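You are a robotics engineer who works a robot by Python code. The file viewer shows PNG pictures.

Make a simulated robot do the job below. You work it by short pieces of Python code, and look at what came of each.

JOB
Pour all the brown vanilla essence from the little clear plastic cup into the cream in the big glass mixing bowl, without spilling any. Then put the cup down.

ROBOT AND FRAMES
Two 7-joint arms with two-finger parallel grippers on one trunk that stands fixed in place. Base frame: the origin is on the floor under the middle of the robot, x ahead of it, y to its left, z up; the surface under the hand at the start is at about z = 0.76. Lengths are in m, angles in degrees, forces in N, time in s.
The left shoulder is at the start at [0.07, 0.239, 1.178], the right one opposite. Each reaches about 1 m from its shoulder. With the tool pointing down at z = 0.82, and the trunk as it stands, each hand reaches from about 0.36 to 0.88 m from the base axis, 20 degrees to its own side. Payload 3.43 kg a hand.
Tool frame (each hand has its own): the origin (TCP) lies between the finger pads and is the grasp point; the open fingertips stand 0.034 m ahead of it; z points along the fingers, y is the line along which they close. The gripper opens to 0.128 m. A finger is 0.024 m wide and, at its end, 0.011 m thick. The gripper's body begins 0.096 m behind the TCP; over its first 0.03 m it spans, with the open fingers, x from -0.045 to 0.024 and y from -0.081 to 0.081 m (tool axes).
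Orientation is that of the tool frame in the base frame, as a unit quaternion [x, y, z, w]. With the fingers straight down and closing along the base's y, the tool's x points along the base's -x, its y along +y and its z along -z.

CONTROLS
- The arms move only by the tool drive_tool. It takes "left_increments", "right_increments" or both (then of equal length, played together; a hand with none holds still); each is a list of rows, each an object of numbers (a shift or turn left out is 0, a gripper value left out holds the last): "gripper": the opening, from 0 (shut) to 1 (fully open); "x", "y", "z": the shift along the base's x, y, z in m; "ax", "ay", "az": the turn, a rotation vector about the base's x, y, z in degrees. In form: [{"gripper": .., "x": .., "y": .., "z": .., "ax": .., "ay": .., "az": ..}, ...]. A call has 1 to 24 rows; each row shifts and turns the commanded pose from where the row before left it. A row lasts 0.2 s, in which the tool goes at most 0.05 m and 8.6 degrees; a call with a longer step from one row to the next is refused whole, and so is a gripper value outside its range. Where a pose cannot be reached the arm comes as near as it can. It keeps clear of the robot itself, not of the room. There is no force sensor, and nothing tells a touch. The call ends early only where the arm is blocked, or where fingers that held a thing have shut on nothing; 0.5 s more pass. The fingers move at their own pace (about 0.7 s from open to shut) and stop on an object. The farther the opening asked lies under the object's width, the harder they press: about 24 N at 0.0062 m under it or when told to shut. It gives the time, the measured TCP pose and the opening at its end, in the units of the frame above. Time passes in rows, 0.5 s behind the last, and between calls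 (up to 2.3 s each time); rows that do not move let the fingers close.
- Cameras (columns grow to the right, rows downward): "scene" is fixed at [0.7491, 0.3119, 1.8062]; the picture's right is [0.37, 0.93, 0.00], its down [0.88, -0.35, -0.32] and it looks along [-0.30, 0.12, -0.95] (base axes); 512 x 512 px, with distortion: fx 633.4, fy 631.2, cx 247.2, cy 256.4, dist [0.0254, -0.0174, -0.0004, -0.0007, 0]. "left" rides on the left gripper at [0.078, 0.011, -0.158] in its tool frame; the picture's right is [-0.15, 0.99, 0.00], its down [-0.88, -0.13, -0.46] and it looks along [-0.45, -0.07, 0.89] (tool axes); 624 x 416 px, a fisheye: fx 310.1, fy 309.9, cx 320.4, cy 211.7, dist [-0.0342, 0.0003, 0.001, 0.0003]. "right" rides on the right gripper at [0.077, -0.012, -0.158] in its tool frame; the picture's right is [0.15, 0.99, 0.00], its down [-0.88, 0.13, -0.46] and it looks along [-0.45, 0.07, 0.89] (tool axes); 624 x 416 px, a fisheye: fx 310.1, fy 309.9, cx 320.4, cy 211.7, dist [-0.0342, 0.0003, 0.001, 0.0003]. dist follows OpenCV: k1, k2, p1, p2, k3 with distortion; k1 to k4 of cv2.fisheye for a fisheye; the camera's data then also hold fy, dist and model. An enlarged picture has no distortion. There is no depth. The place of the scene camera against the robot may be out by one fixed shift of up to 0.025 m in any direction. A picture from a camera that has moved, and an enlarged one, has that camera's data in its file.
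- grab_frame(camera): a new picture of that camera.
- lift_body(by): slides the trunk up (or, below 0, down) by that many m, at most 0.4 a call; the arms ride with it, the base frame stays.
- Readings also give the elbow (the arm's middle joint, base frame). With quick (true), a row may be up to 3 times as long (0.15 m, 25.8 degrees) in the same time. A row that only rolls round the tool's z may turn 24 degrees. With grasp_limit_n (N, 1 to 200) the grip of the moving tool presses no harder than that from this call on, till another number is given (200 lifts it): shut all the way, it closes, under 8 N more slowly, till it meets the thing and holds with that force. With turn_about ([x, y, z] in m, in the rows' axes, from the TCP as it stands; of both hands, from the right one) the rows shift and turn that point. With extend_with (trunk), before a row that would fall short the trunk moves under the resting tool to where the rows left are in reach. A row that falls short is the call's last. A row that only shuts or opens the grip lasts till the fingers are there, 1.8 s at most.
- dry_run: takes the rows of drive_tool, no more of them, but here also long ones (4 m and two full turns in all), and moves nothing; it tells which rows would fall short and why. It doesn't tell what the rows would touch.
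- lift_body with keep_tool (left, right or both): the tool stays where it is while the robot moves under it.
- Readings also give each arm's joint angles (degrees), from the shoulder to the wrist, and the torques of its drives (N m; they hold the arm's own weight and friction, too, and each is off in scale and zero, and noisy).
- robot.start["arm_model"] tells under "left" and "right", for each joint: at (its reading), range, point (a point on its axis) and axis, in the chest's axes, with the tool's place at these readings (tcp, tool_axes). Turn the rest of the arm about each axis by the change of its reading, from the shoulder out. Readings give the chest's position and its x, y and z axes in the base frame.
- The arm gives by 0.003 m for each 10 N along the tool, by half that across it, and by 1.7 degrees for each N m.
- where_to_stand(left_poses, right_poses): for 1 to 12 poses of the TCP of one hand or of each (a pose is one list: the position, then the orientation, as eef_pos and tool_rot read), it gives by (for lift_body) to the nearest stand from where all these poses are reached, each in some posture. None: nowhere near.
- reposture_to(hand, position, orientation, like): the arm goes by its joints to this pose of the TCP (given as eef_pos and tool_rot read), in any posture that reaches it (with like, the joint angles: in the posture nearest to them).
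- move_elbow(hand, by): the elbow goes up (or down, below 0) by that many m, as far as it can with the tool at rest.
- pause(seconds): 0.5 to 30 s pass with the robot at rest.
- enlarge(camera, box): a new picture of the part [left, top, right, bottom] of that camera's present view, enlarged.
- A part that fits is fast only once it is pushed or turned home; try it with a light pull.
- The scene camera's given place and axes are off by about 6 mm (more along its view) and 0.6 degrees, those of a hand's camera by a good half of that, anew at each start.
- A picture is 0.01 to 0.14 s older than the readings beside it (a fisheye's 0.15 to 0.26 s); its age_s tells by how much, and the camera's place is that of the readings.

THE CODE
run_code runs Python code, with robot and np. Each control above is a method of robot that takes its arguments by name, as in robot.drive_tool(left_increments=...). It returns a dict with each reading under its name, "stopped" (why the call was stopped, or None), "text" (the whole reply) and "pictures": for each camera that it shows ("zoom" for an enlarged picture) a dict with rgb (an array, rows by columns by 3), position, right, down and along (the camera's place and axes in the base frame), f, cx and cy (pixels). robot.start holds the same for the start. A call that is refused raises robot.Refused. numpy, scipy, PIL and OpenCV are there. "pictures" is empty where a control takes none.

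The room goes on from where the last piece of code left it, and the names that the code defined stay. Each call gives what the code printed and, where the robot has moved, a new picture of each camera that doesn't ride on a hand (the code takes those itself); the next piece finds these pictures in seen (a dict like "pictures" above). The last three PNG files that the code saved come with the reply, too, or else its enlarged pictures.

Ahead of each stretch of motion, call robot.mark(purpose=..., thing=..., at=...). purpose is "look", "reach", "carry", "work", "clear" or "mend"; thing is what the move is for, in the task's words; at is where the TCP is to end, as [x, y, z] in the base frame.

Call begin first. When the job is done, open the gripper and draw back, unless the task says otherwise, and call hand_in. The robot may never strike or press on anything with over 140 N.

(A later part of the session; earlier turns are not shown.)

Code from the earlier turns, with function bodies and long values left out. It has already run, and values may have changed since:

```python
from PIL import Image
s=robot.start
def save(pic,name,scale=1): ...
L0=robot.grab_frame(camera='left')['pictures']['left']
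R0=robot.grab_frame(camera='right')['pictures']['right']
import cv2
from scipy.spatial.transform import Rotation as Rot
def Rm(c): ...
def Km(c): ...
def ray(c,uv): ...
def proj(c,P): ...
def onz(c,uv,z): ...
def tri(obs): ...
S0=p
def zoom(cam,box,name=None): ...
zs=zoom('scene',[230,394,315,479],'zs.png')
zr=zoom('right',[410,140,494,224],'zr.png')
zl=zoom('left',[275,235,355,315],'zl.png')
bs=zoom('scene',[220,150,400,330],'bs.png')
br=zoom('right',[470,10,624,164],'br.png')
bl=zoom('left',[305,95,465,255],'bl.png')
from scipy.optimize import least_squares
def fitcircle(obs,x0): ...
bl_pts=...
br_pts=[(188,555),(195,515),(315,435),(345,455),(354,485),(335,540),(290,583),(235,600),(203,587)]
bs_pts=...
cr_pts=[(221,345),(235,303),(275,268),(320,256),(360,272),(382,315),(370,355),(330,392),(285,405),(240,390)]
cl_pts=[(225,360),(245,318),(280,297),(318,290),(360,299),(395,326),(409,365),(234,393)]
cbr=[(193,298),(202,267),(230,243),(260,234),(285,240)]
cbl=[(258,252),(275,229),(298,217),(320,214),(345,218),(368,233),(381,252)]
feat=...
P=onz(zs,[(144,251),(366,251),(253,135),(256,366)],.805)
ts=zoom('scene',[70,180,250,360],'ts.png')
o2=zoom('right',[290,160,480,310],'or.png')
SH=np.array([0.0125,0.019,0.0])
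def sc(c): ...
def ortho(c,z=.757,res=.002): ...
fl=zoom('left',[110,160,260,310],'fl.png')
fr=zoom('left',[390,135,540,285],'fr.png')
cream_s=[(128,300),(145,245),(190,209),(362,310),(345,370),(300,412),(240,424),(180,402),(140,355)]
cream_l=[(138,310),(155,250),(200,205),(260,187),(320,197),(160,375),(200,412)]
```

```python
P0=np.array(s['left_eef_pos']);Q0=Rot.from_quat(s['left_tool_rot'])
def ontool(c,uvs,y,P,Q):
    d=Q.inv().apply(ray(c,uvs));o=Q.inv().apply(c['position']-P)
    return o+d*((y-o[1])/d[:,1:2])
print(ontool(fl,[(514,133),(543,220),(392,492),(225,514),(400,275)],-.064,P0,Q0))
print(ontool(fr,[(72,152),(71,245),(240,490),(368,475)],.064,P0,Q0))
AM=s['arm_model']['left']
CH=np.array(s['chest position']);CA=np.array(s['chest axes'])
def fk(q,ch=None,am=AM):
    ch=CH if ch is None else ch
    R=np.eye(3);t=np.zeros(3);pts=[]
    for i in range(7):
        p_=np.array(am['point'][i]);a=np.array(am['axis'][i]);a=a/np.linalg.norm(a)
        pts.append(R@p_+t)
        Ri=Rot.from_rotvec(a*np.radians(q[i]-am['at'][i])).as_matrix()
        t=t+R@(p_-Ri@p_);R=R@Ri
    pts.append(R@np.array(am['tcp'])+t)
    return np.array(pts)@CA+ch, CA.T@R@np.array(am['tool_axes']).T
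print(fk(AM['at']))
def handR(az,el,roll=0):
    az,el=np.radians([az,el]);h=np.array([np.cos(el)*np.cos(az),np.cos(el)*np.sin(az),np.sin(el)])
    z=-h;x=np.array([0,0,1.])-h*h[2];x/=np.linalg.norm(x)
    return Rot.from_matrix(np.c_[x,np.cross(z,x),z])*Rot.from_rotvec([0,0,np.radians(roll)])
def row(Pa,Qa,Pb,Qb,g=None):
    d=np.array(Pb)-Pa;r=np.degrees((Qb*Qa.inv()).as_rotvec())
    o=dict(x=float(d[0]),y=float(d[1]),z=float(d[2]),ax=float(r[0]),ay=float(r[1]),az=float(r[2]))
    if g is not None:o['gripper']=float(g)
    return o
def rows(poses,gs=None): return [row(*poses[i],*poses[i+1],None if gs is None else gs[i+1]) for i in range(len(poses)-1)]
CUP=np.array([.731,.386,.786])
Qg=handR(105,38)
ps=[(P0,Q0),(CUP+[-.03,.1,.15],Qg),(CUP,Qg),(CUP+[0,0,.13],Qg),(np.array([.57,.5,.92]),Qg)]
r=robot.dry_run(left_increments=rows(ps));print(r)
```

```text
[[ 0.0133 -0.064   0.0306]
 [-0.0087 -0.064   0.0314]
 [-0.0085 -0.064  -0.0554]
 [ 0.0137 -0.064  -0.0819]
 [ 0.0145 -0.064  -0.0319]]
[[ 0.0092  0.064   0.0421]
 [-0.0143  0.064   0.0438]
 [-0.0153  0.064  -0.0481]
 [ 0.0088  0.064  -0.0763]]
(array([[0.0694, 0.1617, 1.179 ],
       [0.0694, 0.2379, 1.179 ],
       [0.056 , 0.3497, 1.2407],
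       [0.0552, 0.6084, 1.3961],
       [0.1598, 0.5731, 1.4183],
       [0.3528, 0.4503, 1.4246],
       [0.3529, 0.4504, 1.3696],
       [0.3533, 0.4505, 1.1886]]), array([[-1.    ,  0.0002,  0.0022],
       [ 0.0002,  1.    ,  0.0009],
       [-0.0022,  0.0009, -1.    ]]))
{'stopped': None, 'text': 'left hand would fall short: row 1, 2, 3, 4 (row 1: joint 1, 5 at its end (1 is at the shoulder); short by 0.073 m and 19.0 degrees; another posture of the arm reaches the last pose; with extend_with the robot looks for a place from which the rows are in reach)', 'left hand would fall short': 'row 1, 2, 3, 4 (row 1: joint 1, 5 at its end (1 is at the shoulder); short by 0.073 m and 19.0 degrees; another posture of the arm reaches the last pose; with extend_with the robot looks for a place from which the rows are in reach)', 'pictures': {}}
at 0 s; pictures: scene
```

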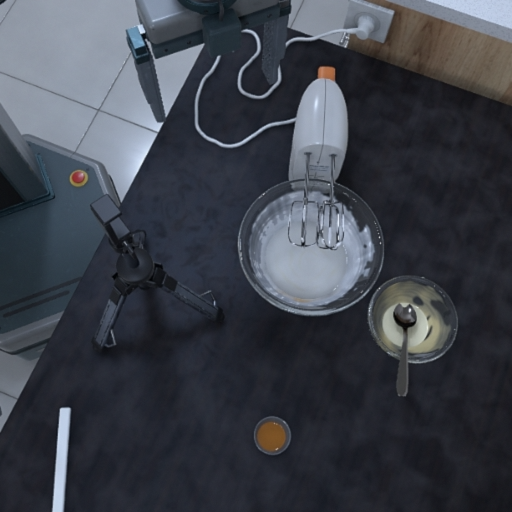

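```python
LIM=np.array(AM['range'])
_pt=np.array(AM['point']);_ax=np.array(AM['axis']);_ax/=np.linalg.norm(_ax,axis=1,keepdims=True)
_K=[np.array([[0,-a[2],a[1]],[a[2],0,-a[0]],[-a[1],a[0],0]]) for a in _ax];_at=np.array(AM['at']);_T=np.array(AM['tool_axes']).T;_tcp=np.array(AM['tcp'])
def fk2(q,ch=None):
    ch=CH if ch is None else ch
    R=CA.T.copy();t=ch.copy();pts=[];axs=[]
    for i in range(7):
        pts.append(R@_pt[i]+t);axs.append(R@_ax[i]);a=np.radians(q[i]-_at[i])
        Ri=np.eye(3)+np.sin(a)*_K[i]+(1-np.cos(a))*_K[i]@_K[i]
        t=t+R@(_pt[i]-Ri@_pt[i]);R=R@Ri
    pts.append(R@_tcp+t);return np.array(pts),R@_T,np.array(axs)
def ik(P,Q,q0,ch=None,it=60,lim=True):
    q=np.array(q0,float);Rt=Q.as_matrix()
    for k in range(it):
        pts,R,axs=fk2(q,ch)
        e=np.r_[P-pts[7],.3*Rot.from_matrix(Rt@R.T).as_rotvec()]
        if np.linalg.norm(e)<1e-4:break
        J=np.r_[np.cross(axs,pts[7]-pts[:7]).T,.3*axs.T]
        dq=np.degrees(J.T@np.linalg.solve(J@J.T+1e-4*np.eye(6),e))
        dq*=min(1,20/np.abs(dq).max());q+=dq
        if lim:q=np.clip(q,LIM[:,0],LIM[:,1])
    return q,np.linalg.norm(e)
rng=np.random.default_rng(0)
def sols(P,Q,n=60,ch=None):
    o=[]
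    for i in range(n):
        q,e=ik(P,Q,rng.uniform(LIM[:,0],LIM[:,1]),ch)
        if e<1e-3:o.append(q)
    o.sort(key=lambda q:fk2(q,ch)[0][3][2]);return o
for az,el in[(105,38),(120,40),(135,45)]:
    print(az,el)
    o=sols(CUP,handR(az,el),80)
    for q in o[::max(1,len(o)//8)]: print('  ',np.round(q),fk2(q)[0][3],fk2(q)[0][5])
for az,el,ro in[(90,38,0),(90,38,90),(90,38,-90),(110,38,90),(110,38,-90),(110,38,170)]:
    Q=handR(az,el,ro);u=(Q*handR(az,el).inv()).apply([0,0,1]);print(az,el,ro,u)
    o=sols(np.array([.55,.5,.92]),Q,80)
    for q in o[::max(1,len(o)//8)]: print('  ',np.round(q),fk2(q)[0][3],fk2(q)[0][5])
```

```text
105 38
   [  48.   22.   17.   42. -127.  102.  -95.] [0.3834 0.4085 0.9406] [0.6828 0.5656 0.9313]
   [  52.   16.   38.   42. -151.  109. -102.] [0.4059 0.3722 0.9481] [0.6828 0.5656 0.9313]
   [ 48.  33. -16.  42. -94.  90. -90.] [0.3615 0.4638 0.9594] [0.6828 0.5656 0.9313]
   [ 54.  40. -45.  42. -69.  79. -91.] [0.3577 0.4979 0.995 ] [0.6828 0.5656 0.9313]
   [ 58.  43. -60.  42. 123. -74.  86.] [0.3604 0.5086 1.0159] [0.6828 0.5656 0.9313]
   [  75.   44. -109.   42.  164.  -65.   73.] [0.3844 0.5133 1.0814] [0.6829 0.5656 0.9313]
   [ 83.  15. 138.  42. -83. -91.  43.] [0.4727 0.3671 1.1068] [0.6828 0.5656 0.9313]
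   [  84.   39. -143.   42. -164.  -65.   60.] [0.412  0.4901 1.1192] [0.6829 0.5656 0.9313]
   [  85.   38. -147.   42.   20.   66. -121.] [0.4157 0.4858 1.1227] [0.6828 0.5656 0.9313]
120 40
   [  39.   18.   22.   62. -130.   98.  -78.] [0.3464 0.3842 0.885 ] [0.6405 0.5425 0.9377]
   [  37.   29.    2.   62. -110.   87.  -71.] [0.3196 0.444  0.8971] [0.6405 0.5425 0.9377]
   [ 38.  39. -19.  62. -92.  74. -69.] [0.3053 0.4984 0.9319] [0.6405 0.5425 0.9377]
   [ 42.  44. -33.  62. -81.  66. -69.] [0.3036 0.5232 0.9591] [0.6405 0.5426 0.9377]
   [ 54.  51. -64.  62. -58.  53. -75.] [0.3132 0.5548 1.0218] [0.6405 0.5425 0.9377]
   [  74.   -0.  103.   62.  139.  102. -128.] [0.4783 0.2682 1.0508] [0.6405 0.5425 0.9377]
   [  76.   52. -108.   62.  -22.   42.  -92.] [0.3449 0.5582 1.1013] [0.6405 0.5425 0.9377]
   [  91.   46. -142.   62. -164.  -42.   66.] [0.3838 0.5298 1.1574] [0.6406 0.5425 0.9377]
   [  92.   44. -147.   62.   22.   42. -117.] [0.3904 0.523  1.1644] [0.6406 0.5425 0.9377]
135 45
   [ 36.  11.  28.  76.  35. -97. 114.] [0.3369 0.3339 0.8568] [0.613  0.5039 0.9529]
   [  39.    6.   37.   76.   27. -101.  108.] [0.3558 0.3026 0.8654] [0.613  0.5039 0.9529]
   [  32.   36.  -12.   76. -110.   71.  -46.] [0.2795 0.4874 0.8993] [0.613  0.504  0.9529]
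   [ 37.  46. -31.  76.  82. -58. 137.] [0.2763 0.5356 0.9485] [0.613  0.5039 0.9529]
   [ 43.  51. -45.  76. -90.  50. -42.] [0.2803 0.5569 0.9832] [0.613  0.504  0.9529]
   [  67.   -9.   89.   76.  153.  101. -112.] [0.4633 0.2062 1.0106] [0.6129 0.504  0.9529]
   [ 76.  -7. 105.  76. -41. -94.  57.] [0.4842 0.214  1.0701] [0.613  0.504  0.9529]
   [  90.   53. -130.   76.  164.  -20.  100.] [0.3498 0.5626 1.157 ] [0.613  0.504  0.9529]
   [  97.   48. -145.   76. -164.  -20.   76.] [0.3729 0.5418 1.188 ] [0.613  0.504  0.9529]
   [  97.    8.  147.   76.  105.   66. -140.] [0.4909 0.3162 1.2063] [0.6129 0.504  0.9529]
90 38 0 [0. 0. 1.]
   [ 34.  51.   0.  70. -80. 115. -84.] [0.2456 0.5711 0.9729] [0.5499 0.686  1.0653]
   [ 37.  61. -20.  70. -66. 103. -87.] [0.2236 0.6076 1.0237] [0.5499 0.686  1.0653]
   [ 50.  69. -48.  70. -52.  92. -94.] [0.2169 0.6297 1.0824] [0.5499 0.686  1.0653]
   [ 77.  73. -90.  70. 143. -84.  78.] [0.2244 0.6369 1.1426] [0.55   0.6859 1.0653]
   [  96.   17.  119.   70. -100. -115.    9.] [0.4706 0.3889 1.2062] [0.55   0.686  1.0653]
   [  96.   17.  119.   70. -100. -115.    9.] [0.4706 0.3889 1.2062] [0.55   0.686  1.0653]
   [ 112.   66. -147.   70.  -13.   77. -118.] [0.2587 0.6208 1.2245] [0.5499 0.6859 1.0653]
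   [ -60.  127.    3.   70.   12.   77. -136.] [0.3108 0.5789 1.2791] [0.5499 0.686  1.0653]
   [ -66.  147.  -28.   70. -134.  -89.   22.] [0.3999 0.4869 1.2944] [0.5502 0.686  1.066 ]
90 38 90 [-0.788   0.4851  0.379 ]
   [  34.   51.    0.   70.  100. -115.    6.] [0.2456 0.5712 0.973 ] [0.55   0.686  1.0653]
   [  36.   60.  -17.   70.  112. -105.    3.] [0.226  0.6029 1.0153] [0.5499 0.686  1.0653]
   [  85.   72. -103.   70.  -33.   82.  165.] [0.2287 0.6363 1.1586] [0.55   0.686  1.0652]
   [ 96.  17. 119.  70.  80. 115.  99.] [0.4706 0.3889 1.2061] [0.5499 0.686  1.0653]
   [  96.   17.  119.   70. -100. -115.  -81.] [0.4706 0.389  1.2061] [0.55   0.686  1.0653]
   [ 110.   66. -144.   70.  -15.   77.  153.] [0.2555 0.623  1.2192] [0.5499 0.686  1.0653]
   [-66. 116.  28.  70.  -9.  76. 149.] [0.2655 0.6161 1.2346] [0.5501 0.686  1.0658]
   [-60. 128.   1.  70.  14.  77. 133.] [0.317  0.5733 1.2829] [0.5499 0.686  1.0653]
   [-61. 135. -10.  70.  26.  80. 125.] [0.3453 0.5461 1.2952] [0.5499 0.686  1.0653]
90 38 -90 [0.788  0.4851 0.379 ]
   [ 34.  52.  -2.  70. -78. 114.   6.] [0.2423 0.5761 0.9782] [0.55   0.686  1.0653]
   [ 37.  61. -21.  70. -65. 102.   2.] [0.2233 0.6085 1.0255] [0.55   0.686  1.0653]
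   [ 68.  72. -77.  70. -41.  86. -10.] [0.2209 0.6363 1.1254] [0.55   0.686  1.0653]
   [  97.   71. -120.   70.  -26.   80.  -19.] [0.2372 0.6333 1.1826] [0.55   0.686  1.0653]
   [  96.   17.  119.   70. -100. -115.   99.] [0.4706 0.3889 1.2062] [0.5501 0.686  1.0653]
   [ 112.   66. -147.   70.  -13.   77.  -28.] [0.259  0.6207 1.2247] [0.55   0.6859 1.0654]
   [-64. 118.  23.  70.  -6.  76. -33.] [0.2716 0.6116 1.2424] [0.55   0.686  1.0653]
   [-60. 127.   3.  70.  13.  77. -46.] [0.3124 0.5774 1.2802] [0.55   0.686  1.0653]
110 38 90 [-0.9064  0.1864  0.379 ]
   [  25.   41.   25.   84.  -95.  115. -156.] [0.229  0.5265 0.9036] [0.4864 0.6748 1.0652]
   [  24.   42.   23.   84.   87. -113.   24.] [0.2218 0.5345 0.9081] [0.4864 0.6748 1.0653]
   [ 18.  56.   7.  84. 103. -95.  23.] [0.1734 0.5955 0.9648] [0.4864 0.6747 1.0653]
   [  29.   77.  -32.   84.  -51.   71. -169.] [0.1501 0.6507 1.0915] [0.4863 0.6748 1.0652]
   [-65. 102.  41.  84. -23.  58. 172.] [0.1774 0.6531 1.201 ] [0.4863 0.6748 1.0652]
   [ 120.   77. -147.   84.  -19.   58.  169.] [0.1826 0.651  1.2121] [0.4864 0.6748 1.0653]
   [104.  18. 125.  84.  85. 104. 106.] [0.4618 0.3955 1.2544] [0.4863 0.6747 1.0653]
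   [-48. 122.  -6.  84.  19.  58. 140.] [0.2602 0.6014 1.3057] [0.4863 0.6748 1.0653]
   [120.  33. 147.  84.  60.  79. 113.] [0.3858 0.4872 1.3281] [0.4863 0.6748 1.0653]
110 38 -90 [0.5746 0.7254 0.379 ]
   [ 25.  41.  25.  84. -95. 115.  24.] [0.229  0.5265 0.9037] [0.4864 0.6748 1.0653]
   [ 20.  70. -14.  84. -60.  78.  16.] [0.1507 0.6385 1.0467] [0.4864 0.6748 1.0653]
   [  84.   82. -101.   84.  -34.   62.   -0.] [0.1632 0.6568 1.1632] [0.4864 0.6748 1.0653]
   [ 114.   78. -139.   84.  157.  -58.  172.] [0.1773 0.6532 1.2007] [0.4864 0.6747 1.0654]
   [ 96.  14. 115.  84.  95. 115. -75.] [0.4784 0.3668 1.2048] [0.4864 0.6747 1.0653]
   [  97.   14.  117.   84.  -87. -113.  105.] [0.476  0.3717 1.2149] [0.4865 0.6748 1.0653]
   [-57. 105.  27.  84. 164. -57. 167.] [0.1883 0.6484 1.2227] [0.4865 0.6747 1.0654]
   [ -48.  121.   -3.   84. -164.  -57.  143.] [0.2519 0.6076 1.2996] [0.4865 0.6747 1.0653]
   [-55. 139. -24.  84.  48.  70. -60.] [0.3438 0.5293 1.3352] [0.4864 0.6747 1.0653]
110 38 170 [-0.4579  0.8581 -0.2325]
   [ 25.  41.  25.  84. -95. 115. 124.] [0.229  0.5265 0.9037] [0.4864 0.6748 1.0652]
   [  19.   52.   12.   84.   99. -100.  -56.] [0.1848 0.5796 0.9456] [0.4864 0.6747 1.0654]
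   [ 22.  73. -19.  84. 123. -76. -66.] [0.1498 0.6433 1.0617] [0.4865 0.6748 1.0653]
   [ 63.  81. -75.  84. 141. -64. -77.] [0.1577 0.6567 1.1423] [0.4864 0.6748 1.0653]
   [ 114.   78. -139.   84.  -23.   58.   92.] [0.1772 0.6532 1.2006] [0.4864 0.6748 1.0653]
   [  96.   14.  115.   84.  -85. -115. -155.] [0.4783 0.3669 1.2048] [0.4865 0.6748 1.0653]
   [  99.   15.  120.   84.  -90. -110. -155.] [0.472  0.3792 1.229 ] [0.4864 0.6748 1.0653]
   [-50. 110.  14.  84.  -6.  56.  79.] [0.2059 0.6389 1.2507] [0.4864 0.6748 1.0653]
   [ -60.  147.  -33.   84. -120.  -79. -147.] [0.3869 0.4862 1.3277] [0.4864 0.6749 1.0652]
at 0 s; pictures: none, as the robot has not moved
```

```python
BC=np.array([.487,.551]);TZ=.757
def ring(c,r,z,n=48):
    t=np.linspace(0,2*np.pi,n,endpoint=False);return np.c_[c[0]+r*np.cos(t),c[1]+r*np.sin(t),np.full(n,z)]
def cyl(a,b,r,n=12,m=8):
    a,b=np.array(a),np.array(b);d=(b-a)/np.linalg.norm(b-a);u=np.cross(d,[.01,.02,1]);u/=np.linalg.norm(u);v=np.cross(d,u)
    t=np.linspace(0,2*np.pi,n,endpoint=False)
    return np.vstack([a+(b-a)*k+r*(np.outer(np.cos(t),u)+np.outer(np.sin(t),v)) for k in np.linspace(0,1,m)]+[a[None],b[None]])
OBS={'bowl':np.vstack([ring(BC,.116,.862,90),ring(BC,.109,.862,90),ring(BC,.10,.84),ring(BC,.088,.815)]),
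'beaters':np.vstack([cyl((.4995,.5283,.909),(.432,.561,.908),.024),cyl((.516,.562,.908),(.448,.594,.908),.024),cyl((.432,.561,.908),(.36,.596,.908),.004),cyl((.448,.594,.908),(.376,.63,.908),.004)]),
'mixer':cyl((.372,.611,.91),(.23,.682,.91),.045),
'tripod':np.vstack([cyl((.448,.287,.9),(.448,.2871,1.16),.04,12,14)]+[cyl((.448,.287,.95),f,.015) for f in[(.325,.303,.76),(.516,.38,.76),(.49,.172,.76)]]),
'spoon':np.vstack([ring((.648,.665),.076,.815),cyl((.7475,.587,.84),(.65,.655,.79),.008)]),
'bottle':cyl((.867,.292,.757),(.867,.2921,.86),.02)}
def dseg(Pp,a,b):
    t=np.clip((Pp-a)@(b-a)/((b-a)@(b-a)),0,1);return np.linalg.norm(Pp-a-np.outer(t,b-a),axis=1).min()
def dbox(Pl,lo,hi): return np.linalg.norm(np.maximum(0,np.maximum(np.array(lo)-Pl,Pl-np.array(hi))),axis=1).min()
def boxes(w): return {'f+':((-.012,w/2,-.01),(.012,w/2+.013,.034)),'f-':((-.012,-w/2-.013,-.01),(.012,-w/2,.034)),
 'F+':((-.012,w/2,-.096),(.012,w/2+.02,-.01)),'F-':((-.012,-w/2-.02,-.096),(.012,-w/2,-.01)),
 'body':((-.047,-.081,-.17),(.03,.081,-.096)),'cam':((.03,-.02,-.2),(.11,.04,-.14))}
def clear_hand(P,R,w):
    o={}
    for k,Pp in OBS.items():
        Pl=(Pp-P)@R
        for b,(lo,hi) in boxes(w).items(): o[k+'/'+b]=dbox(Pl,lo,hi)
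    return o
def clear_arm(q,w=.056,ch=None):
    pts,R,_=fk2(q,ch);o=clear_hand(pts[7],R,w)
    for k,Pp in OBS.items():
        for n,(a,b,r) in {'upper':(pts[2],pts[3],.06),'fore0':(pts[3],pts[4],.055),'fore':(pts[4],pts[5],.048),'wrist':(pts[5],pts[6],.048)}.items(): o[k+'/'+n]=dseg(Pp,a,b)-r
    return o
def worst(o,n=3): return ' '.join('%s %.3f'%(k,v) for k,v in sorted(o.items(),key=lambda t:t[1])[:n])
for dz in(0,.05):
  ch=CH+[0,0,dz]
  for az,el in[(95,42),(105,42),(95,48),(105,48),(120,48),(135,50)]:
    print(dz,az,el)
    for q0 in([50,45,-45,50,110,-75,90],[65,47,-75,50,135,-70,85],[80,47,-105,50,160,-65,75]):
        q,e=ik(CUP,handR(az,el),q0,ch)
        print('   ',np.round(q),round(e,4),fk2(q,ch)[0][3],worst(clear_arm(q,.08,ch)))
```

```text
0 95 42
    [ 62.  34. -50.  27. 107. -89.  77.] 0.0 [0.403  0.4593 1.0231] beaters/fore0 0.002 beaters/fore 0.006 bowl/body 0.035
    [ 67.  37. -78.  27. 131. -83.  74.] 0.0001 [0.4065 0.4682 1.0454] beaters/fore0 0.023 beaters/fore 0.027 bowl/body 0.035
    [  74.   36. -108.   27.  158.  -79.   68.] 0.0 [0.4157 0.467  1.0688] bowl/body 0.035 spoon/body 0.042 spoon/wrist 0.044
0 105 42
    [ 54.  41. -47.  45. 108. -77.  92.] 0.0 [0.3562 0.5029 0.9999] beaters/fore0 -0.016 beaters/fore -0.013 bowl/body 0.014
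    [ 64.  45. -78.  45. 132. -68.  87.] 0.0 [0.365  0.5196 1.0455] beaters/fore 0.013 bowl/body 0.014 beaters/fore0 0.023
    [  76.   45. -109.   45.  158.  -62.   77.] 0.0 [0.383  0.5177 1.0902] bowl/body 0.014 spoon/body 0.036 beaters/fore 0.040
0 95 48
    [ 61.  37. -52.  36. 103. -86.  83.] 0.0 [0.3917 0.4748 1.0223] beaters/fore0 0.006 beaters/fore 0.011 bowl/body 0.040
    [ 69.  40. -81.  36. 127. -78.  80.] 0.0 [0.3977 0.4864 1.0565] beaters/fore0 0.036 beaters/fore 0.039 bowl/body 0.040
    [  78.   39. -111.   36.  153.  -72.   73.] 0.0 [0.4109 0.4834 1.0917] bowl/body 0.040 spoon/body 0.059 spoon/wrist 0.062
0 105 48
    [ 56.  42. -50.  49. 104. -76.  97.] 0.0 [0.3566 0.5078 1.008 ] beaters/fore0 -0.004 beaters/fore -0.001 bowl/body 0.025
    [ 67.  46. -81.  49. 127. -66.  92.] 0.0001 [0.3666 0.524  1.059 ] bowl/body 0.025 beaters/fore 0.030 beaters/fore0 0.038
    [  80.   45. -113.   49.  153.  -59.   83.] 0.0 [0.3863 0.5193 1.1086] bowl/body 0.025 spoon/body 0.053 beaters/fore 0.060
0 120 48
    [ 50.  48. -50.  64. 100. -62. 117.] 0.0 [0.3165 0.5403 1.0001] beaters/fore0 -0.008 beaters/fore -0.006 mixer/fore0 0.005
    [ 67.  53. -84.  64. 124. -49. 111.] 0.0 [0.3331 0.5584 1.068 ] bowl/body 0.020 beaters/fore 0.024 beaters/fore0 0.045
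    [  83.   51. -117.   64.  152.  -40.   97.] 0.0 [0.3598 0.5506 1.1293] bowl/body 0.020 spoon/body 0.045 bowl/wrist 0.049
0 135 50
    [ 49.  52. -54.  76.  90. -51. 143.] 0.0 [0.2947 0.5606 1.0069] beaters/fore -0.004 mixer/fore0 -0.001 beaters/fore0 0.005
    [ 71.  56. -94.  76. 112. -34. 138.] 0.0001 [0.3206 0.5754 1.0924] beaters/fore 0.031 bowl/body 0.037 bowl/wrist 0.043
    [  91.   51. -129.   76.  148.  -22.  117.] 0.0001 [0.3562 0.5573 1.1635] bowl/body 0.037 bowl/wrist 0.043 beaters/fore 0.057
0.05 95 42
    [ 59.  32. -47.  22. 105. -87.  72.] 0.0097 [0.4029 0.4446 1.0541] bowl/body 0.026 beaters/fore0 0.027 beaters/fore 0.027
    [ 64.  34. -77.  23. 132. -82.  69.] 0.0093 [0.4062 0.4527 1.071 ] bowl/body 0.026 beaters/fore 0.042 beaters/fore0 0.044
    [  70.   34. -108.   23.  161.  -78.   64.] 0.009 [0.4147 0.4519 1.0892] bowl/body 0.025 spoon/body 0.048 spoon/wrist 0.053
0.05 105 42
    [ 54.  37. -47.  35. 108. -77.  84.] 0.0 [0.3697 0.4764 1.0355] beaters/fore 0.005 beaters/fore0 0.011 bowl/body 0.014
    [ 61.  40. -77.  35. 133. -70.  80.] 0.0 [0.378  0.4899 1.0685] bowl/body 0.014 beaters/fore 0.027 spoon/body 0.036
    [  70.   40. -107.   35.  160.  -65.   72.] 0.0 [0.3936 0.4891 1.1013] bowl/body 0.014 spoon/body 0.036 beaters/fore 0.048
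0.05 95 48
    [ 62.  31. -52.  21. 102. -85.  73.] 0.0001 [0.4138 0.4354 1.0648] bowl/body 0.040 beaters/fore0 0.042 beaters/fore 0.045
    [ 66.  32. -80.  21. 128. -80.  71.] 0.0001 [0.4172 0.4408 1.0792] bowl/body 0.040 tripod/upper 0.050 beaters/fore0 0.058
    [  71.   32. -109.   21.  155.  -77.   66.] 0.0001 [0.4239 0.4397 1.0943] bowl/body 0.040 tripod/upper 0.047 spoon/body 0.059
0.05 105 48
    [ 54.  39. -50.  41. 104. -75.  91.] 0.0 [0.3656 0.4854 1.0404] beaters/fore 0.016 beaters/fore0 0.020 bowl/body 0.025
    [ 63.  42. -80.  41. 128. -66.  86.] 0.0 [0.3763 0.4997 1.0813] bowl/body 0.025 beaters/fore 0.044 beaters/fore0 0.053
    [  74.   41. -111.   41.  156.  -60.   77.] 0.0 [0.3951 0.4965 1.1213] bowl/body 0.025 spoon/body 0.053 beaters/fore 0.068
0.05 120 48
    [ 48.  45. -50.  58. 101. -60. 111.] 0.0 [0.3207 0.5232 1.029 ] beaters/fore 0.004 beaters/fore0 0.013 bowl/body 0.020
    [ 62.  49. -83.  58. 126. -48. 105.] 0.0 [0.3397 0.5414 1.0899] bowl/body 0.020 beaters/fore 0.033 spoon/body 0.045
    [  77.   48. -114.   58.  155.  -40.   91.] 0.0 [0.3676 0.5352 1.1439] bowl/body 0.020 spoon/body 0.045 bowl/wrist 0.049
0.05 135 50
    [ 46.  49. -54.  71.  91. -48. 137.] 0.0 [0.2966 0.5462 1.0344] beaters/fore 0.006 mixer/fore0 0.022 beaters/fore0 0.022
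    [ 66.  53. -93.  71. 116. -32. 131.] 0.0 [0.3272 0.5618 1.1142] bowl/body 0.037 beaters/fore 0.038 bowl/wrist 0.043
    [  83.   50. -125.   71.  152.  -22.  110.] 0.0 [0.3628 0.547  1.1752] bowl/body 0.037 bowl/wrist 0.043 beaters/fore 0.060
at 0 s; pictures: none, as the robot has not moved
```

```python
AZ,EL=98,47;DEL=.015
Qg=handR(AZ,EL);zg=Qg.apply([0,0,1])
CUPXY=np.array([.731,.386]);RIMZ=.805;RR=.028
Pg=np.r_[CUPXY,.797]-DEL*zg
print('Pg',Pg)
qg,e=ik(Pg,Qg,[78,41,-110,40,152,-68,76]);print(np.round(qg),worst(clear_arm(qg,.09)))
q=qg.copy()
for b in np.arange(.02,.201,.02):
    q,e=ik(Pg-b*zg,Qg,q);print(round(b,2),np.round(q),round(e,4),fk2(q)[0][3],worst(clear_arm(q,.128),2))
    if abs(b-.14)<1e-6:qpre=q.copy()
print('joint path')
for t in np.linspace(0,1,11):
    q=_at+(qpre-_at)*t;pts,R,_=fk2(q);print(round(t,1),pts[7],R[:,2],pts[3],worst(clear_arm(q,.128),2))
def az2(a): return np.array([np.cos(np.radians(a)),np.sin(np.radians(a)),0])
def pour_pose(th,d,psi,lip,rimc_t,Qgr,az0):
    # rimc_t: rim centre in tool frame; returns TCP pose that puts the lowest lip point at lip
    yaw=(d+180+psi-az0+180)%360-180
    Rc=Rot.from_rotvec(az2(d+90)*np.radians(th));Q=Rc*Rot.from_rotvec([0,0,np.radians(yaw)])*Qgr
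    rimc=np.array(lip)-RR*Rc.apply(az2(d))
    return rimc-Q.apply(rimc_t),Q
rimc_t=Qg.inv().apply(np.r_[CUPXY,RIMZ]-Pg)
cup_t=Qg.inv().apply(np.vstack([ring(CUPXY,.028,.805,24),ring(CUPXY,.0245,.781,24),ring(CUPXY,.0215,.757,24)])-Pg)
from scipy.spatial.distance import cdist
def clear_all(q,ch=None):
    o=clear_arm(q,.056,ch);pts,R,_=fk2(q,ch);C=cup_t@R.T+pts[7]
    for k,Pp in OBS.items():o[k+'/cup']=cdist(C,Pp).min()
    return o
print('pour');q=qg.copy()
for P in(Pg+[0,0,.06],Pg+[0,0,.13],Pg+[-.08,.05,.14],Pg+[-.16,.1,.14]):
    q,e=ik(P,Qg,q);print(P,np.round(q),fk2(q)[0][3],worst(clear_all(q)))
for th,d,psi,z in[(10,195,65,.925),(25,180,50,.91),(40,162,35,.9),(52,150,25,.895),(62,140,22,.895),(72,130,20,.897),(82,120,18,.9),(92,110,15,.905),(100,102,12,.91),(106,96,10,.915)]:
    P,Q=pour_pose(th,d,psi,[.537,.522,z],rimc_t,Qg,AZ);q,e=ik(P,Q,q);h=-Q.apply([0,0,1])
    print(th,P,np.round(q),round(e,4),'haz %.0f el %.0f'%(np.degrees(np.arctan2(h[1],h[0])),np.degrees(np.arcsin(h[2]))),fk2(q)[0][3],worst(clear_all(q)))
```

```text
Pg [0.7296 0.3961 0.808 ]
[  79.   43. -110.   41.  152.  -70.   77.] bowl/body 0.037 spoon/body 0.062 spoon/wrist 0.071
0.02 [  81.   44. -110.   41.  152.  -72.   77.] 0.0 [0.394  0.5118 1.1145] bowl/body 0.037 bowl/F+ 0.056
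0.04 [  82.   45. -110.   40.  152.  -74.   77.] 0.0 [0.3911 0.5168 1.1218] bowl/body 0.037 bowl/F+ 0.056
0.06 [  83.   45. -110.   39.  152.  -76.   76.] 0.0 [0.3886 0.5209 1.1286] bowl/body 0.041 bowl/F+ 0.056
0.08 [  84.   46. -110.   38.  151.  -78.   76.] 0.0 [0.3867 0.5241 1.135 ] bowl/body 0.050 bowl/F+ 0.056
0.1 [  85.   46. -110.   36.  151.  -80.   76.] 0.0 [0.3856 0.5262 1.141 ] bowl/F+ 0.056 bowl/body 0.062
0.12 [  86.   46. -111.   34.  151.  -83.   75.] 0.0 [0.3855 0.527  1.1463] bowl/F+ 0.057 bowl/f+ 0.061
0.14 [  87.   46. -111.   32.  151.  -86.   75.] 0.0 [0.3866 0.5263 1.151 ] bowl/f+ 0.061 bowl/F+ 0.061
0.16 [  88.   46. -111.   28.  151.  -89.   74.] 0.0 [0.3895 0.5233 1.1548] bowl/f+ 0.061 bowl/F+ 0.070
0.18 [  88.   44. -111.   22.  151.  -93.   72.] 0.0 [0.396  0.5161 1.1566] bowl/f+ 0.064 bowl/F+ 0.081
0.2 [  87.   40. -110.   10.  151. -101.   69.] 0.0006 [0.4153 0.491  1.1499] bowl/f+ 0.071 tripod/upper 0.087
joint path
0.0 [0.3533 0.4505 1.1886] [ 0.0022  0.0009 -1.    ] [0.0552 0.6084 1.3961] tripod/f- 0.081 tripod/F- 0.085
0.1 [0.3725 0.489  1.1677] [ 0.0243 -0.2332 -0.9721] [0.0461 0.6353 1.3405] tripod/f- 0.094 tripod/F- 0.104
0.2 [0.3957 0.5216 1.1336] [ 0.0567 -0.4378 -0.8973] [0.051  0.6542 1.2836] tripod/f- 0.116 mixer/f+ 0.121
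0.3 [0.4241 0.5436 1.089 ] [ 0.085  -0.5998 -0.7957] [0.0698 0.6645 1.2295] mixer/f+ 0.075 mixer/F+ 0.096
0.4 [0.458  0.5523 1.0385] [ 0.1011 -0.716  -0.6907] [0.1011 0.6663 1.1819] beaters/f+ 0.043 mixer/F+ 0.051
0.5 [0.4963 0.5481 0.9879] [ 0.1032 -0.7905 -0.6037] [0.1424 0.6598 1.144 ] beaters/f+ 0.001 beaters/F+ 0.023
0.6 [0.5372 0.5343 0.9425] [ 0.0938 -0.8298 -0.5501] [0.1909 0.6455 1.1183] beaters/f+ 0.000 beaters/F+ 0.000
0.7 [0.5795 0.5163 0.9073] [ 0.0786 -0.839  -0.5385] [0.2431 0.624  1.1061] beaters/F+ 0.000 beaters/f+ 0.004
0.8 [0.623  0.5003 0.8869] [ 0.0658 -0.8189 -0.5702] [0.2953 0.5964 1.1079] bowl/f+ 0.001 beaters/F+ 0.010
0.9 [0.6683 0.4911 0.886 ] [ 0.0668 -0.7661 -0.6393] [0.3441 0.5635 1.1234] bowl/f+ 0.010 bowl/F+ 0.019
1.0 [0.7163 0.4907 0.9104] [ 0.095  -0.6754 -0.7314] [0.3866 0.5263 1.151 ] bowl/f+ 0.061 bowl/F+ 0.061
pour
[0.7296 0.3961 0.868 ] [  86.   46. -111.   48.  150.  -70.   82.] [0.3872 0.525  1.1458] bowl/body 0.064 bottle/f- 0.102 spoon/body 0.103
[0.7296 0.3961 0.938 ] [  93.   48. -112.   53.  149.  -73.   88.] [0.3778 0.5368 1.1852] bottle/f- 0.119 bowl/body 0.123 bottle/cup 0.127
[0.6496 0.4461 0.948 ] [  99.   62. -115.   69.  145.  -71.   89.] [0.2983 0.6008 1.1994] bowl/cup 0.072 beaters/body 0.073 bowl/f+ 0.080
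[0.5696 0.4961 0.948 ] [ 102.   74. -117.   78.  141.  -73.   89.] [0.2179 0.6406 1.1965] beaters/F+ 0.033 bowl/cup 0.035 beaters/f+ 0.038
10 [0.5648 0.5391 0.9335] [  99.   71. -115.   68.  139.  -81.   64.] 0.0 haz 91 el 50 [0.2385 0.6326 1.1923] beaters/F+ 0.004 beaters/f+ 0.011 bowl/cup 0.023
25 [0.5671 0.5298 0.9273] [  99.   68. -113.   70.  130.  -84.   38.] 0.0 haz 80 el 58 [0.2581 0.6234 1.1964] beaters/F+ 0.010 bowl/cup 0.015 beaters/f+ 0.017
40 [0.5635 0.5196 0.9257] [ 101.   69. -111.   79.  119.  -82.   13.] 0.0 haz 78 el 67 [0.2498 0.6272 1.2004] bowl/cup 0.013 beaters/F+ 0.024 beaters/f+ 0.029
52 [0.557  0.5154 0.9262] [ 101.   74. -109.   87.  114.  -76.   -4.] 0.0001 haz 94 el 70 [0.2191 0.6402 1.1966] bowl/cup 0.013 bowl/f+ 0.026 beaters/F+ 0.034
62 [0.5509 0.5153 0.9295] [  99.   77. -107.   89.  116.  -72.  -20.] 0.0 haz 104 el 64 [0.1935 0.649  1.1893] bowl/cup 0.018 bowl/f+ 0.028 beaters/F+ 0.036
72 [0.5453 0.5175 0.9337] [  96.   80. -105.   87.  124.  -70.  -40.] 0.0 haz 105 el 57 [0.178  0.6535 1.1826] bowl/cup 0.027 beaters/f- 0.028 beaters/F- 0.029
82 [0.5409 0.5216 0.9378] [  93.   80. -104.   82.  135.  -73.  -60.] 0.0 haz 102 el 48 [0.1777 0.6536 1.1766] beaters/f- 0.018 beaters/F- 0.019 beaters/cup 0.025
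92 [0.538  0.5269 0.9428] [  89.   78. -103.   73.  146.  -80.  -80.] 0.0 haz 97 el 39 [0.1925 0.6494 1.1693] beaters/f- 0.010 beaters/F- 0.016 beaters/cup 0.017
100 [0.5371 0.5318 0.9469] [  85.   74. -102.   65.  153.  -88.  -94.] 0.0 haz 92 el 32 [0.2151 0.6416 1.16  ] beaters/f- 0.006 beaters/cup 0.013 beaters/F- 0.019
106 [0.5374 0.5355 0.9508] [  82.   71. -102.   56.  158.  -97. -102.] 0.0 haz 88 el 26 [0.2398 0.6312 1.1496] beaters/f- 0.006 beaters/cup 0.011 beaters/F- 0.021
at 0 s; pictures: none, as the robot has not moved
```

```python
from scipy.spatial.transform import Slerp
def sim(poses,q,w=.128,ch=None,fn=None,every=1):
    for i,(P,Q) in enumerate(poses):
        q,e=ik(P,Q,q,ch)
        if i%every==0 or i==len(poses)-1: print(i,P,np.round(q),round(e,4),fk2(q,ch)[0][3],worst(fn(q,ch) if fn else clear_arm(q,w,ch),2))
    return q
for Pw,az,el in[((.64,.47,1.08),105,55),((.66,.46,1.06),100,55),((.60,.47,1.10),110,60),((.68,.44,1.06),100,55)]:
    Pw=np.array(Pw);Qw=handR(az,el);Pp=Pg-.08*zg
    sl=Slerp([0,1],Rot.concatenate([Qg,Qw]));q=ik(Pp,Qg,qg)[0]
    for t in np.linspace(0,1,12): q,e=ik(Pp+(Pw-Pp)*t,sl(t),q)
    print(Pw,az,el,np.round(q),e,fk2(q)[0][3]);qw=q
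    for t in np.linspace(0.1,1,10):
        q=_at+(qw-_at)*t;pts,R,_=fk2(q);print('  ',round(t,1),pts[7],pts[3],worst(clear_arm(q,.128),2))
```

```text
[0.64 0.47 1.08] 105 55 [ 117.   64. -118.   74.  135.  -78.  109.] 2.8797164488174127e-06 [0.267  0.6098 1.2635]
   0.1 [0.36   0.4812 1.1734] [0.033  0.6304 1.3499] tripod/f- 0.091 tripod/F- 0.099
   0.2 [0.3733 0.5032 1.1506] [0.0264 0.6474 1.3016] tripod/f- 0.106 tripod/F- 0.118
   0.3 [0.3946 0.515  1.1238] [0.0351 0.6591 1.2561] mixer/f+ 0.114 tripod/f- 0.116
   0.4 [0.4235 0.5162 1.0968] [0.0573 0.6656 1.2177] mixer/f+ 0.096 beaters/f+ 0.111
   0.5 [0.4585 0.5081 1.0732] [0.0901 0.6669 1.1902] beaters/f+ 0.088 mixer/f+ 0.102
   0.6 [0.4969 0.4937 1.0557] [0.1296 0.6632 1.1763] beaters/f+ 0.082 beaters/F+ 0.099
   0.7 [0.536  0.4775 1.0461] [0.1714 0.6552 1.1772] beaters/f+ 0.085 beaters/F+ 0.099
   0.8 [0.5739 0.4647 1.0458] [0.211  0.6432 1.1931] beaters/f+ 0.099 beaters/F+ 0.110
   0.9 [0.609  0.4608 1.0563] [0.2441 0.6279 1.2226] tripod/f+ 0.122 beaters/f+ 0.126
   1.0 [0.64 0.47 1.08] [0.267  0.6098 1.2635] tripod/f+ 0.145 tripod/F+ 0.154
[0.66 0.46 1.06] 100 55 [ 113.   60. -117.   68.  137.  -79.  101.] 2.394143883106953e-06 [0.2983 0.5925 1.259 ]
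   0.1 [0.3619 0.4818 1.1716] [0.0355 0.6316 1.3475] tripod/f- 0.091 tripod/F- 0.099
   0.2 [0.3771 0.5044 1.1465] [0.0316 0.6492 1.2971] tripod/f- 0.105 tripod/F- 0.117
   0.3 [0.4003 0.516  1.1168] [0.0433 0.6608 1.2499] mixer/f+ 0.107 tripod/f- 0.116
   0.4 [0.4313 0.5163 1.0865] [0.0688 0.6664 1.2103] mixer/f+ 0.089 beaters/f+ 0.098
   0.5 [0.4681 0.5066 1.0596] [0.1049 0.666  1.1821] beaters/f+ 0.074 mixer/F+ 0.095
   0.6 [0.5083 0.4901 1.0391] [0.1478 0.6601 1.1679] beaters/f+ 0.068 beaters/F+ 0.081
   0.7 [0.5491 0.4717 1.0269] [0.1929 0.6492 1.1691] beaters/f+ 0.070 beaters/F+ 0.079
   0.8 [0.5887 0.4571 1.0248] [0.2358 0.6339 1.1857] beaters/f+ 0.090 beaters/F+ 0.092
   0.9 [0.6261 0.4518 1.0347] [0.2722 0.6148 1.2164] beaters/f+ 0.121 beaters/F+ 0.123
   1.0 [0.66 0.46 1.06] [0.2983 0.5925 1.259 ] tripod/f+ 0.153 beaters/f+ 0.155
[0.6  0.47 1.1 ] 110 60 [ 126.   69. -120.   85.  127.  -78.  122.] 4.193506562410113e-06 [0.2263 0.627  1.2712]
   0.1 [0.3562 0.481  1.1743] [0.0292 0.6289 1.3523] tripod/f- 0.093 tripod/F- 0.100
   0.2 [0.3658 0.5021 1.1529] [0.0189 0.6453 1.3058] tripod/f- 0.107 tripod/F- 0.117
   0.3 [0.3836 0.5127 1.1281] [0.0241 0.6571 1.2616] tripod/f- 0.116 mixer/f+ 0.122
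   0.4 [0.4091 0.5128 1.1038] [0.0429 0.6643 1.2242] mixer/f+ 0.102 tripod/f- 0.126
   0.5 [0.4407 0.5041 1.0836] [0.0723 0.6671 1.1976] mixer/f+ 0.105 beaters/f+ 0.105
   0.6 [0.4756 0.4899 1.0699] [0.1083 0.6657 1.1845] beaters/f+ 0.101 beaters/F+ 0.121
   0.7 [0.5109 0.4743 1.0639] [0.1461 0.6605 1.186 ] beaters/f+ 0.106 tripod/f+ 0.121
   0.8 [0.5445 0.4626 1.0663] [0.1812 0.652  1.2022] tripod/f+ 0.105 beaters/f+ 0.117
   0.9 [0.5748 0.4597 1.0779] [0.2092 0.6407 1.2314] tripod/f+ 0.103 tripod/F+ 0.121
   1.0 [0.6  0.47 1.1 ] [0.2263 0.627  1.2712] tripod/f+ 0.119 tripod/F+ 0.127
[0.68 0.44 1.06] 100 55 [ 112.   56. -117.   66.  139.  -78.  102.] 2.4376344331408565e-06 [0.3184 0.5779 1.2621]
   0.1 [0.3634 0.4814 1.1706] [0.0366 0.6326 1.3454] tripod/f- 0.090 tripod/F- 0.098
   0.2 [0.3805 0.5032 1.1443] [0.0346 0.6506 1.2932] tripod/f- 0.103 tripod/F- 0.115
   0.3 [0.4059 0.5135 1.1135] [0.0487 0.662  1.2446] mixer/f+ 0.105 tripod/f- 0.113
   0.4 [0.4393 0.5117 1.0823] [0.0768 0.6667 1.2043] beaters/f+ 0.092 mixer/f+ 0.092
   0.5 [0.4785 0.4993 1.0548] [0.1158 0.665  1.176 ] beaters/f+ 0.072 beaters/F+ 0.090
   0.6 [0.5208 0.4798 1.0341] [0.1615 0.6572 1.1625] beaters/f+ 0.068 beaters/F+ 0.077
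   0.7 [0.5634 0.4583 1.0221] [0.2091 0.6439 1.1652] beaters/f+ 0.076 beaters/F+ 0.077
   0.8 [0.6048 0.4409 1.0207] [0.254  0.6258 1.1838] beaters/F+ 0.100 beaters/f+ 0.103
   0.9 [0.6439 0.4334 1.0321] [0.2917 0.6035 1.2169] tripod/f+ 0.126 beaters/F+ 0.138
   1.0 [0.68 0.44 1.06] [0.3184 0.5779 1.2621] tripod/f+ 0.156 tripod/F+ 0.162
at 0 s; pictures: none, as the robot has not moved
```

```python
Pw=np.array([.685,.455,1.055]);Qw=handR(99,54);Pp=Pg-.08*zg
sl=Slerp([0,1],Rot.concatenate([Qg,Qw]));q=ik(Pp,Qg,qg)[0]
for t in np.linspace(0,1,12): q,e=ik(Pp+(Pw-Pp)*t,sl(t),q)
qw=q;print(np.round(qw))
m=min(min(clear_arm(_at+(qw-_at)*t,.128).values()) for t in np.linspace(0,1,30));print('min clearance',m)
assert m>.055
def st(r):
    global P,Q,qc,chc,last
    last=r;P=np.array(r['left_eef_pos']);Q=Rot.from_quat(r['left_tool_rot']);qc=np.array(r['left_joint angles']);chc=np.array(r['chest position'])
    print('t',r['clock'],'stopped',r['stopped'],'P',P,'Q',r['left_tool_rot'],'w',r['left_grip_width'],'\n q',qc,'elbow',r['left_elbow'],'chest',chc,'tq',r['left_joint torques'])
robot.mark(purpose='reach',thing='little clear plastic cup of vanilla essence',at=[float(v) for v in Pg])
r=robot.reposture_to(hand='left',position=Pw.tolist(),orientation=Qw.as_quat().tolist(),like=qw.tolist());st(r);print(r['text'])
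L1=robot.grab_frame(camera='left')['pictures']['left'];save(L1,'l1.png',2)
R1=robot.grab_frame(camera='right')['pictures']['right'];save(R1,'r1.png',2)
```

```text
[ 110.   55. -116.   61.  140.  -81.   97.]
min clearance 0.0568643387648187
t 5.8 stopped None P [0.6847 0.4547 1.0545] Q [0.722, -0.619, 0.234, 0.203] w 0.1279 
 q [ 107.3   56.9 -109.8   62.6  136.   -82.3  100.2] elbow [0.3208, 0.5815, 1.2468] chest [0.0049 0.0021 1.1782] tq [22.02, -5.72, 7.33, -2.02, 0.79, 0.05, -0.01]
clock: 5.8
left_eef_pos: [0.6847, 0.4547, 1.0545]
left_tool_rot: [0.722, -0.619, 0.234, 0.203]
left_grip_width: 0.1279
left_joint angles: [107.3, 56.9, -109.8, 62.6, 136.0, -82.3, 100.2]
left_joint torques: [22.02, -5.72, 7.33, -2.02, 0.79, 0.05, -0.01]
left_elbow: [0.3208, 0.5815, 1.2468]
right_eef_pos: [0.6208, 0.0686, 1.2419]
right_tool_rot: [0.0, 1.0, -0.001, -0.001]
right_grip_width: 0.1277
right_joint angles: [109.8, -1.0, -71.4, 61.1, 99.6, -114.9, 67.5]
right_joint torques: [25.81, 2.56, 8.19, -1.27, -0.04, 0.01, 0.06]
right_elbow: [0.4679, -0.2029, 1.3352]
trunk travel left (down, up): [-0.658, 0.282]
chest position: [0.0049, 0.0021, 1.1782]
chest axes: [[1.0, 0.0, -0.0044], [0.0, 1.0, -0.0022], [0.0044, 0.0022, 1.0]]
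at 6 s; pictures: scene, l1.png, r1.png
```

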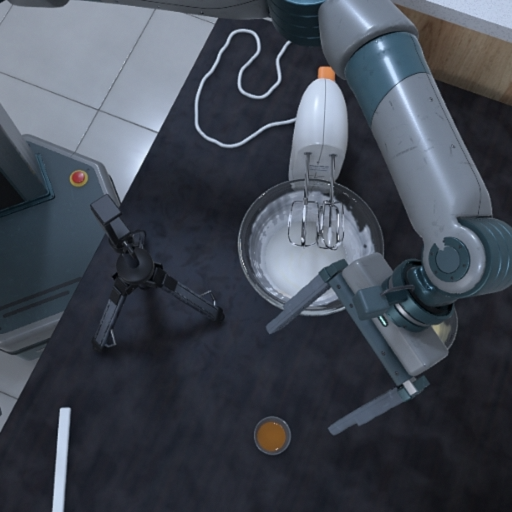

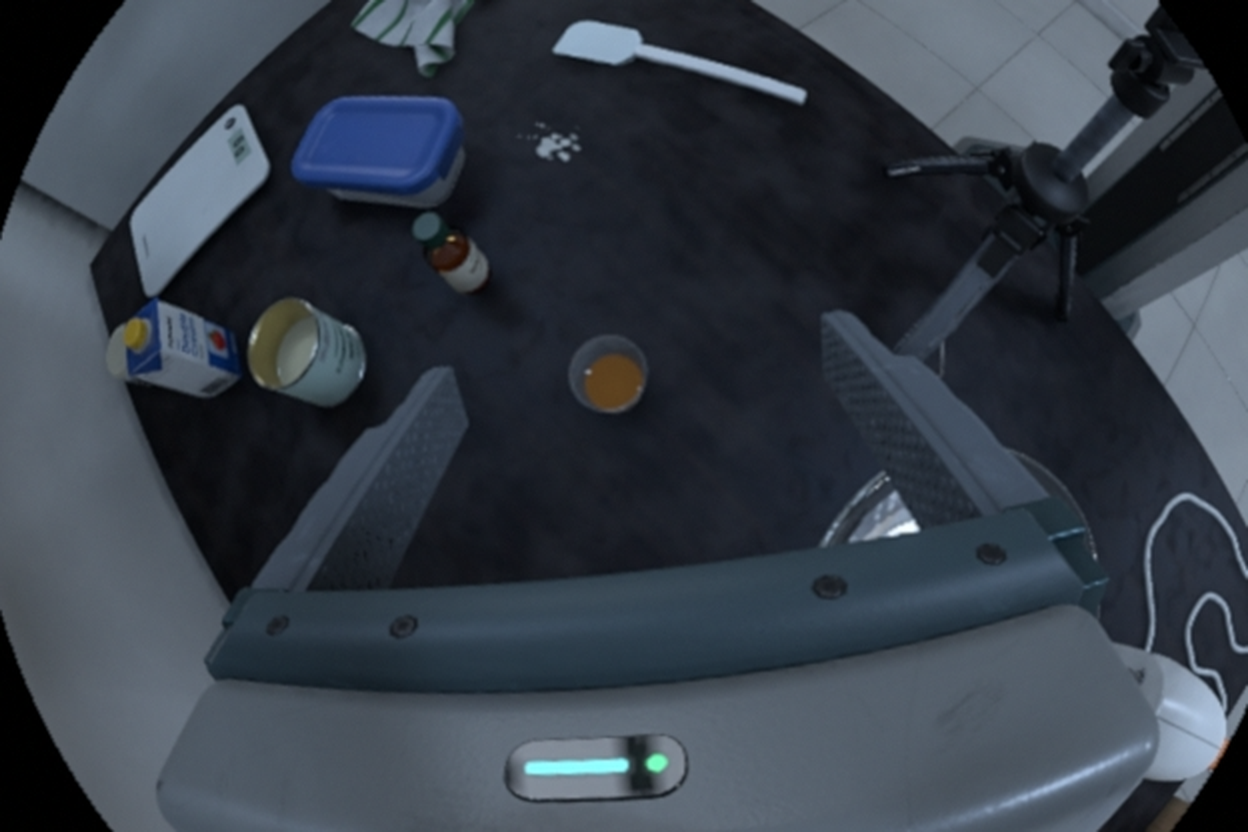

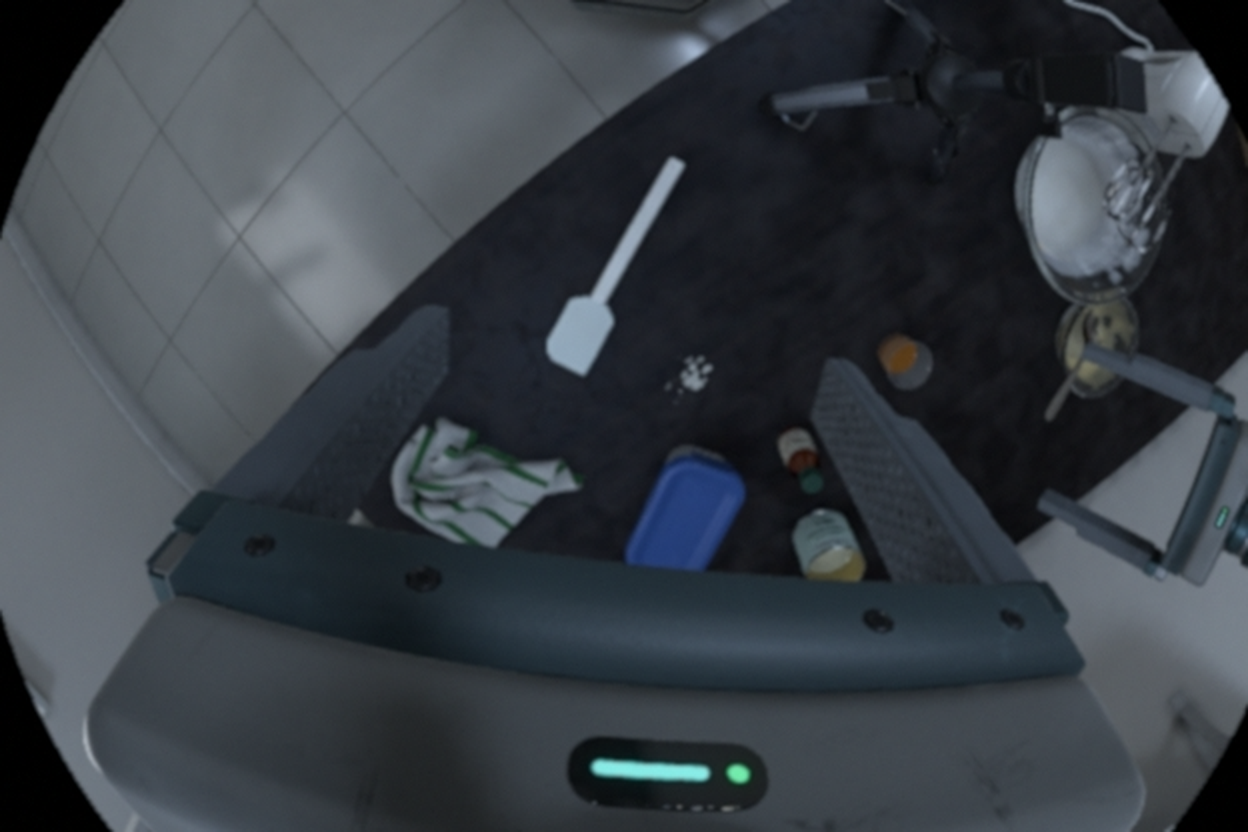

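```python
S1=seen['scene']
def overlay(c,items,name,scale=1):
    im=cv2.resize(c['rgb'].astype(np.uint8),None,fx=scale,fy=scale,interpolation=cv2.INTER_CUBIC)
    for Pp,col in items:
        for u,v in proj(c,Pp): cv2.circle(im,(int(round((u+.5)*scale-.5)),int(round((v+.5)*scale-.5))),1,col,-1)
    Image.fromarray(im).save(name)
CA=np.array(last['chest axes']);pts,R,_=fk2(qc,chc);print(pts[7]-P)
def boxpts(lo,hi):
    o=[]
    for a in range(3):
        for i in(lo,hi):
            for j in(lo,hi):
                for t in np.linspace(lo[a],hi[a],12):
                    v=[0,0,0];v[a]=t;v[(a+1)%3]=i[(a+1)%3];v[(a+2)%3]=j[(a+2)%3];o.append(v)
    return np.array(o)
items=[(cyl(pts[4],pts[5],.048,24,6),(255,0,0)),(cyl(pts[5],pts[6],.048,24,2),(255,255,0))]+[(Q.apply(boxpts(*b))+P,(0,255,0)) for b in boxes(.128).values()]
overlay(sc(S1),items,'ov.png',2)
z1=zoom('left',[265,148,345,228])
overlay(z1,[(ring(CUPXY,.028,.805),(0,255,0)),(ring(CUPXY,.022,.7735),(255,0,0))],'z1.png')
```

```text
[-0.0033 -0.0025  0.0035]
at 6 s; pictures: ov.png, z1.png
```

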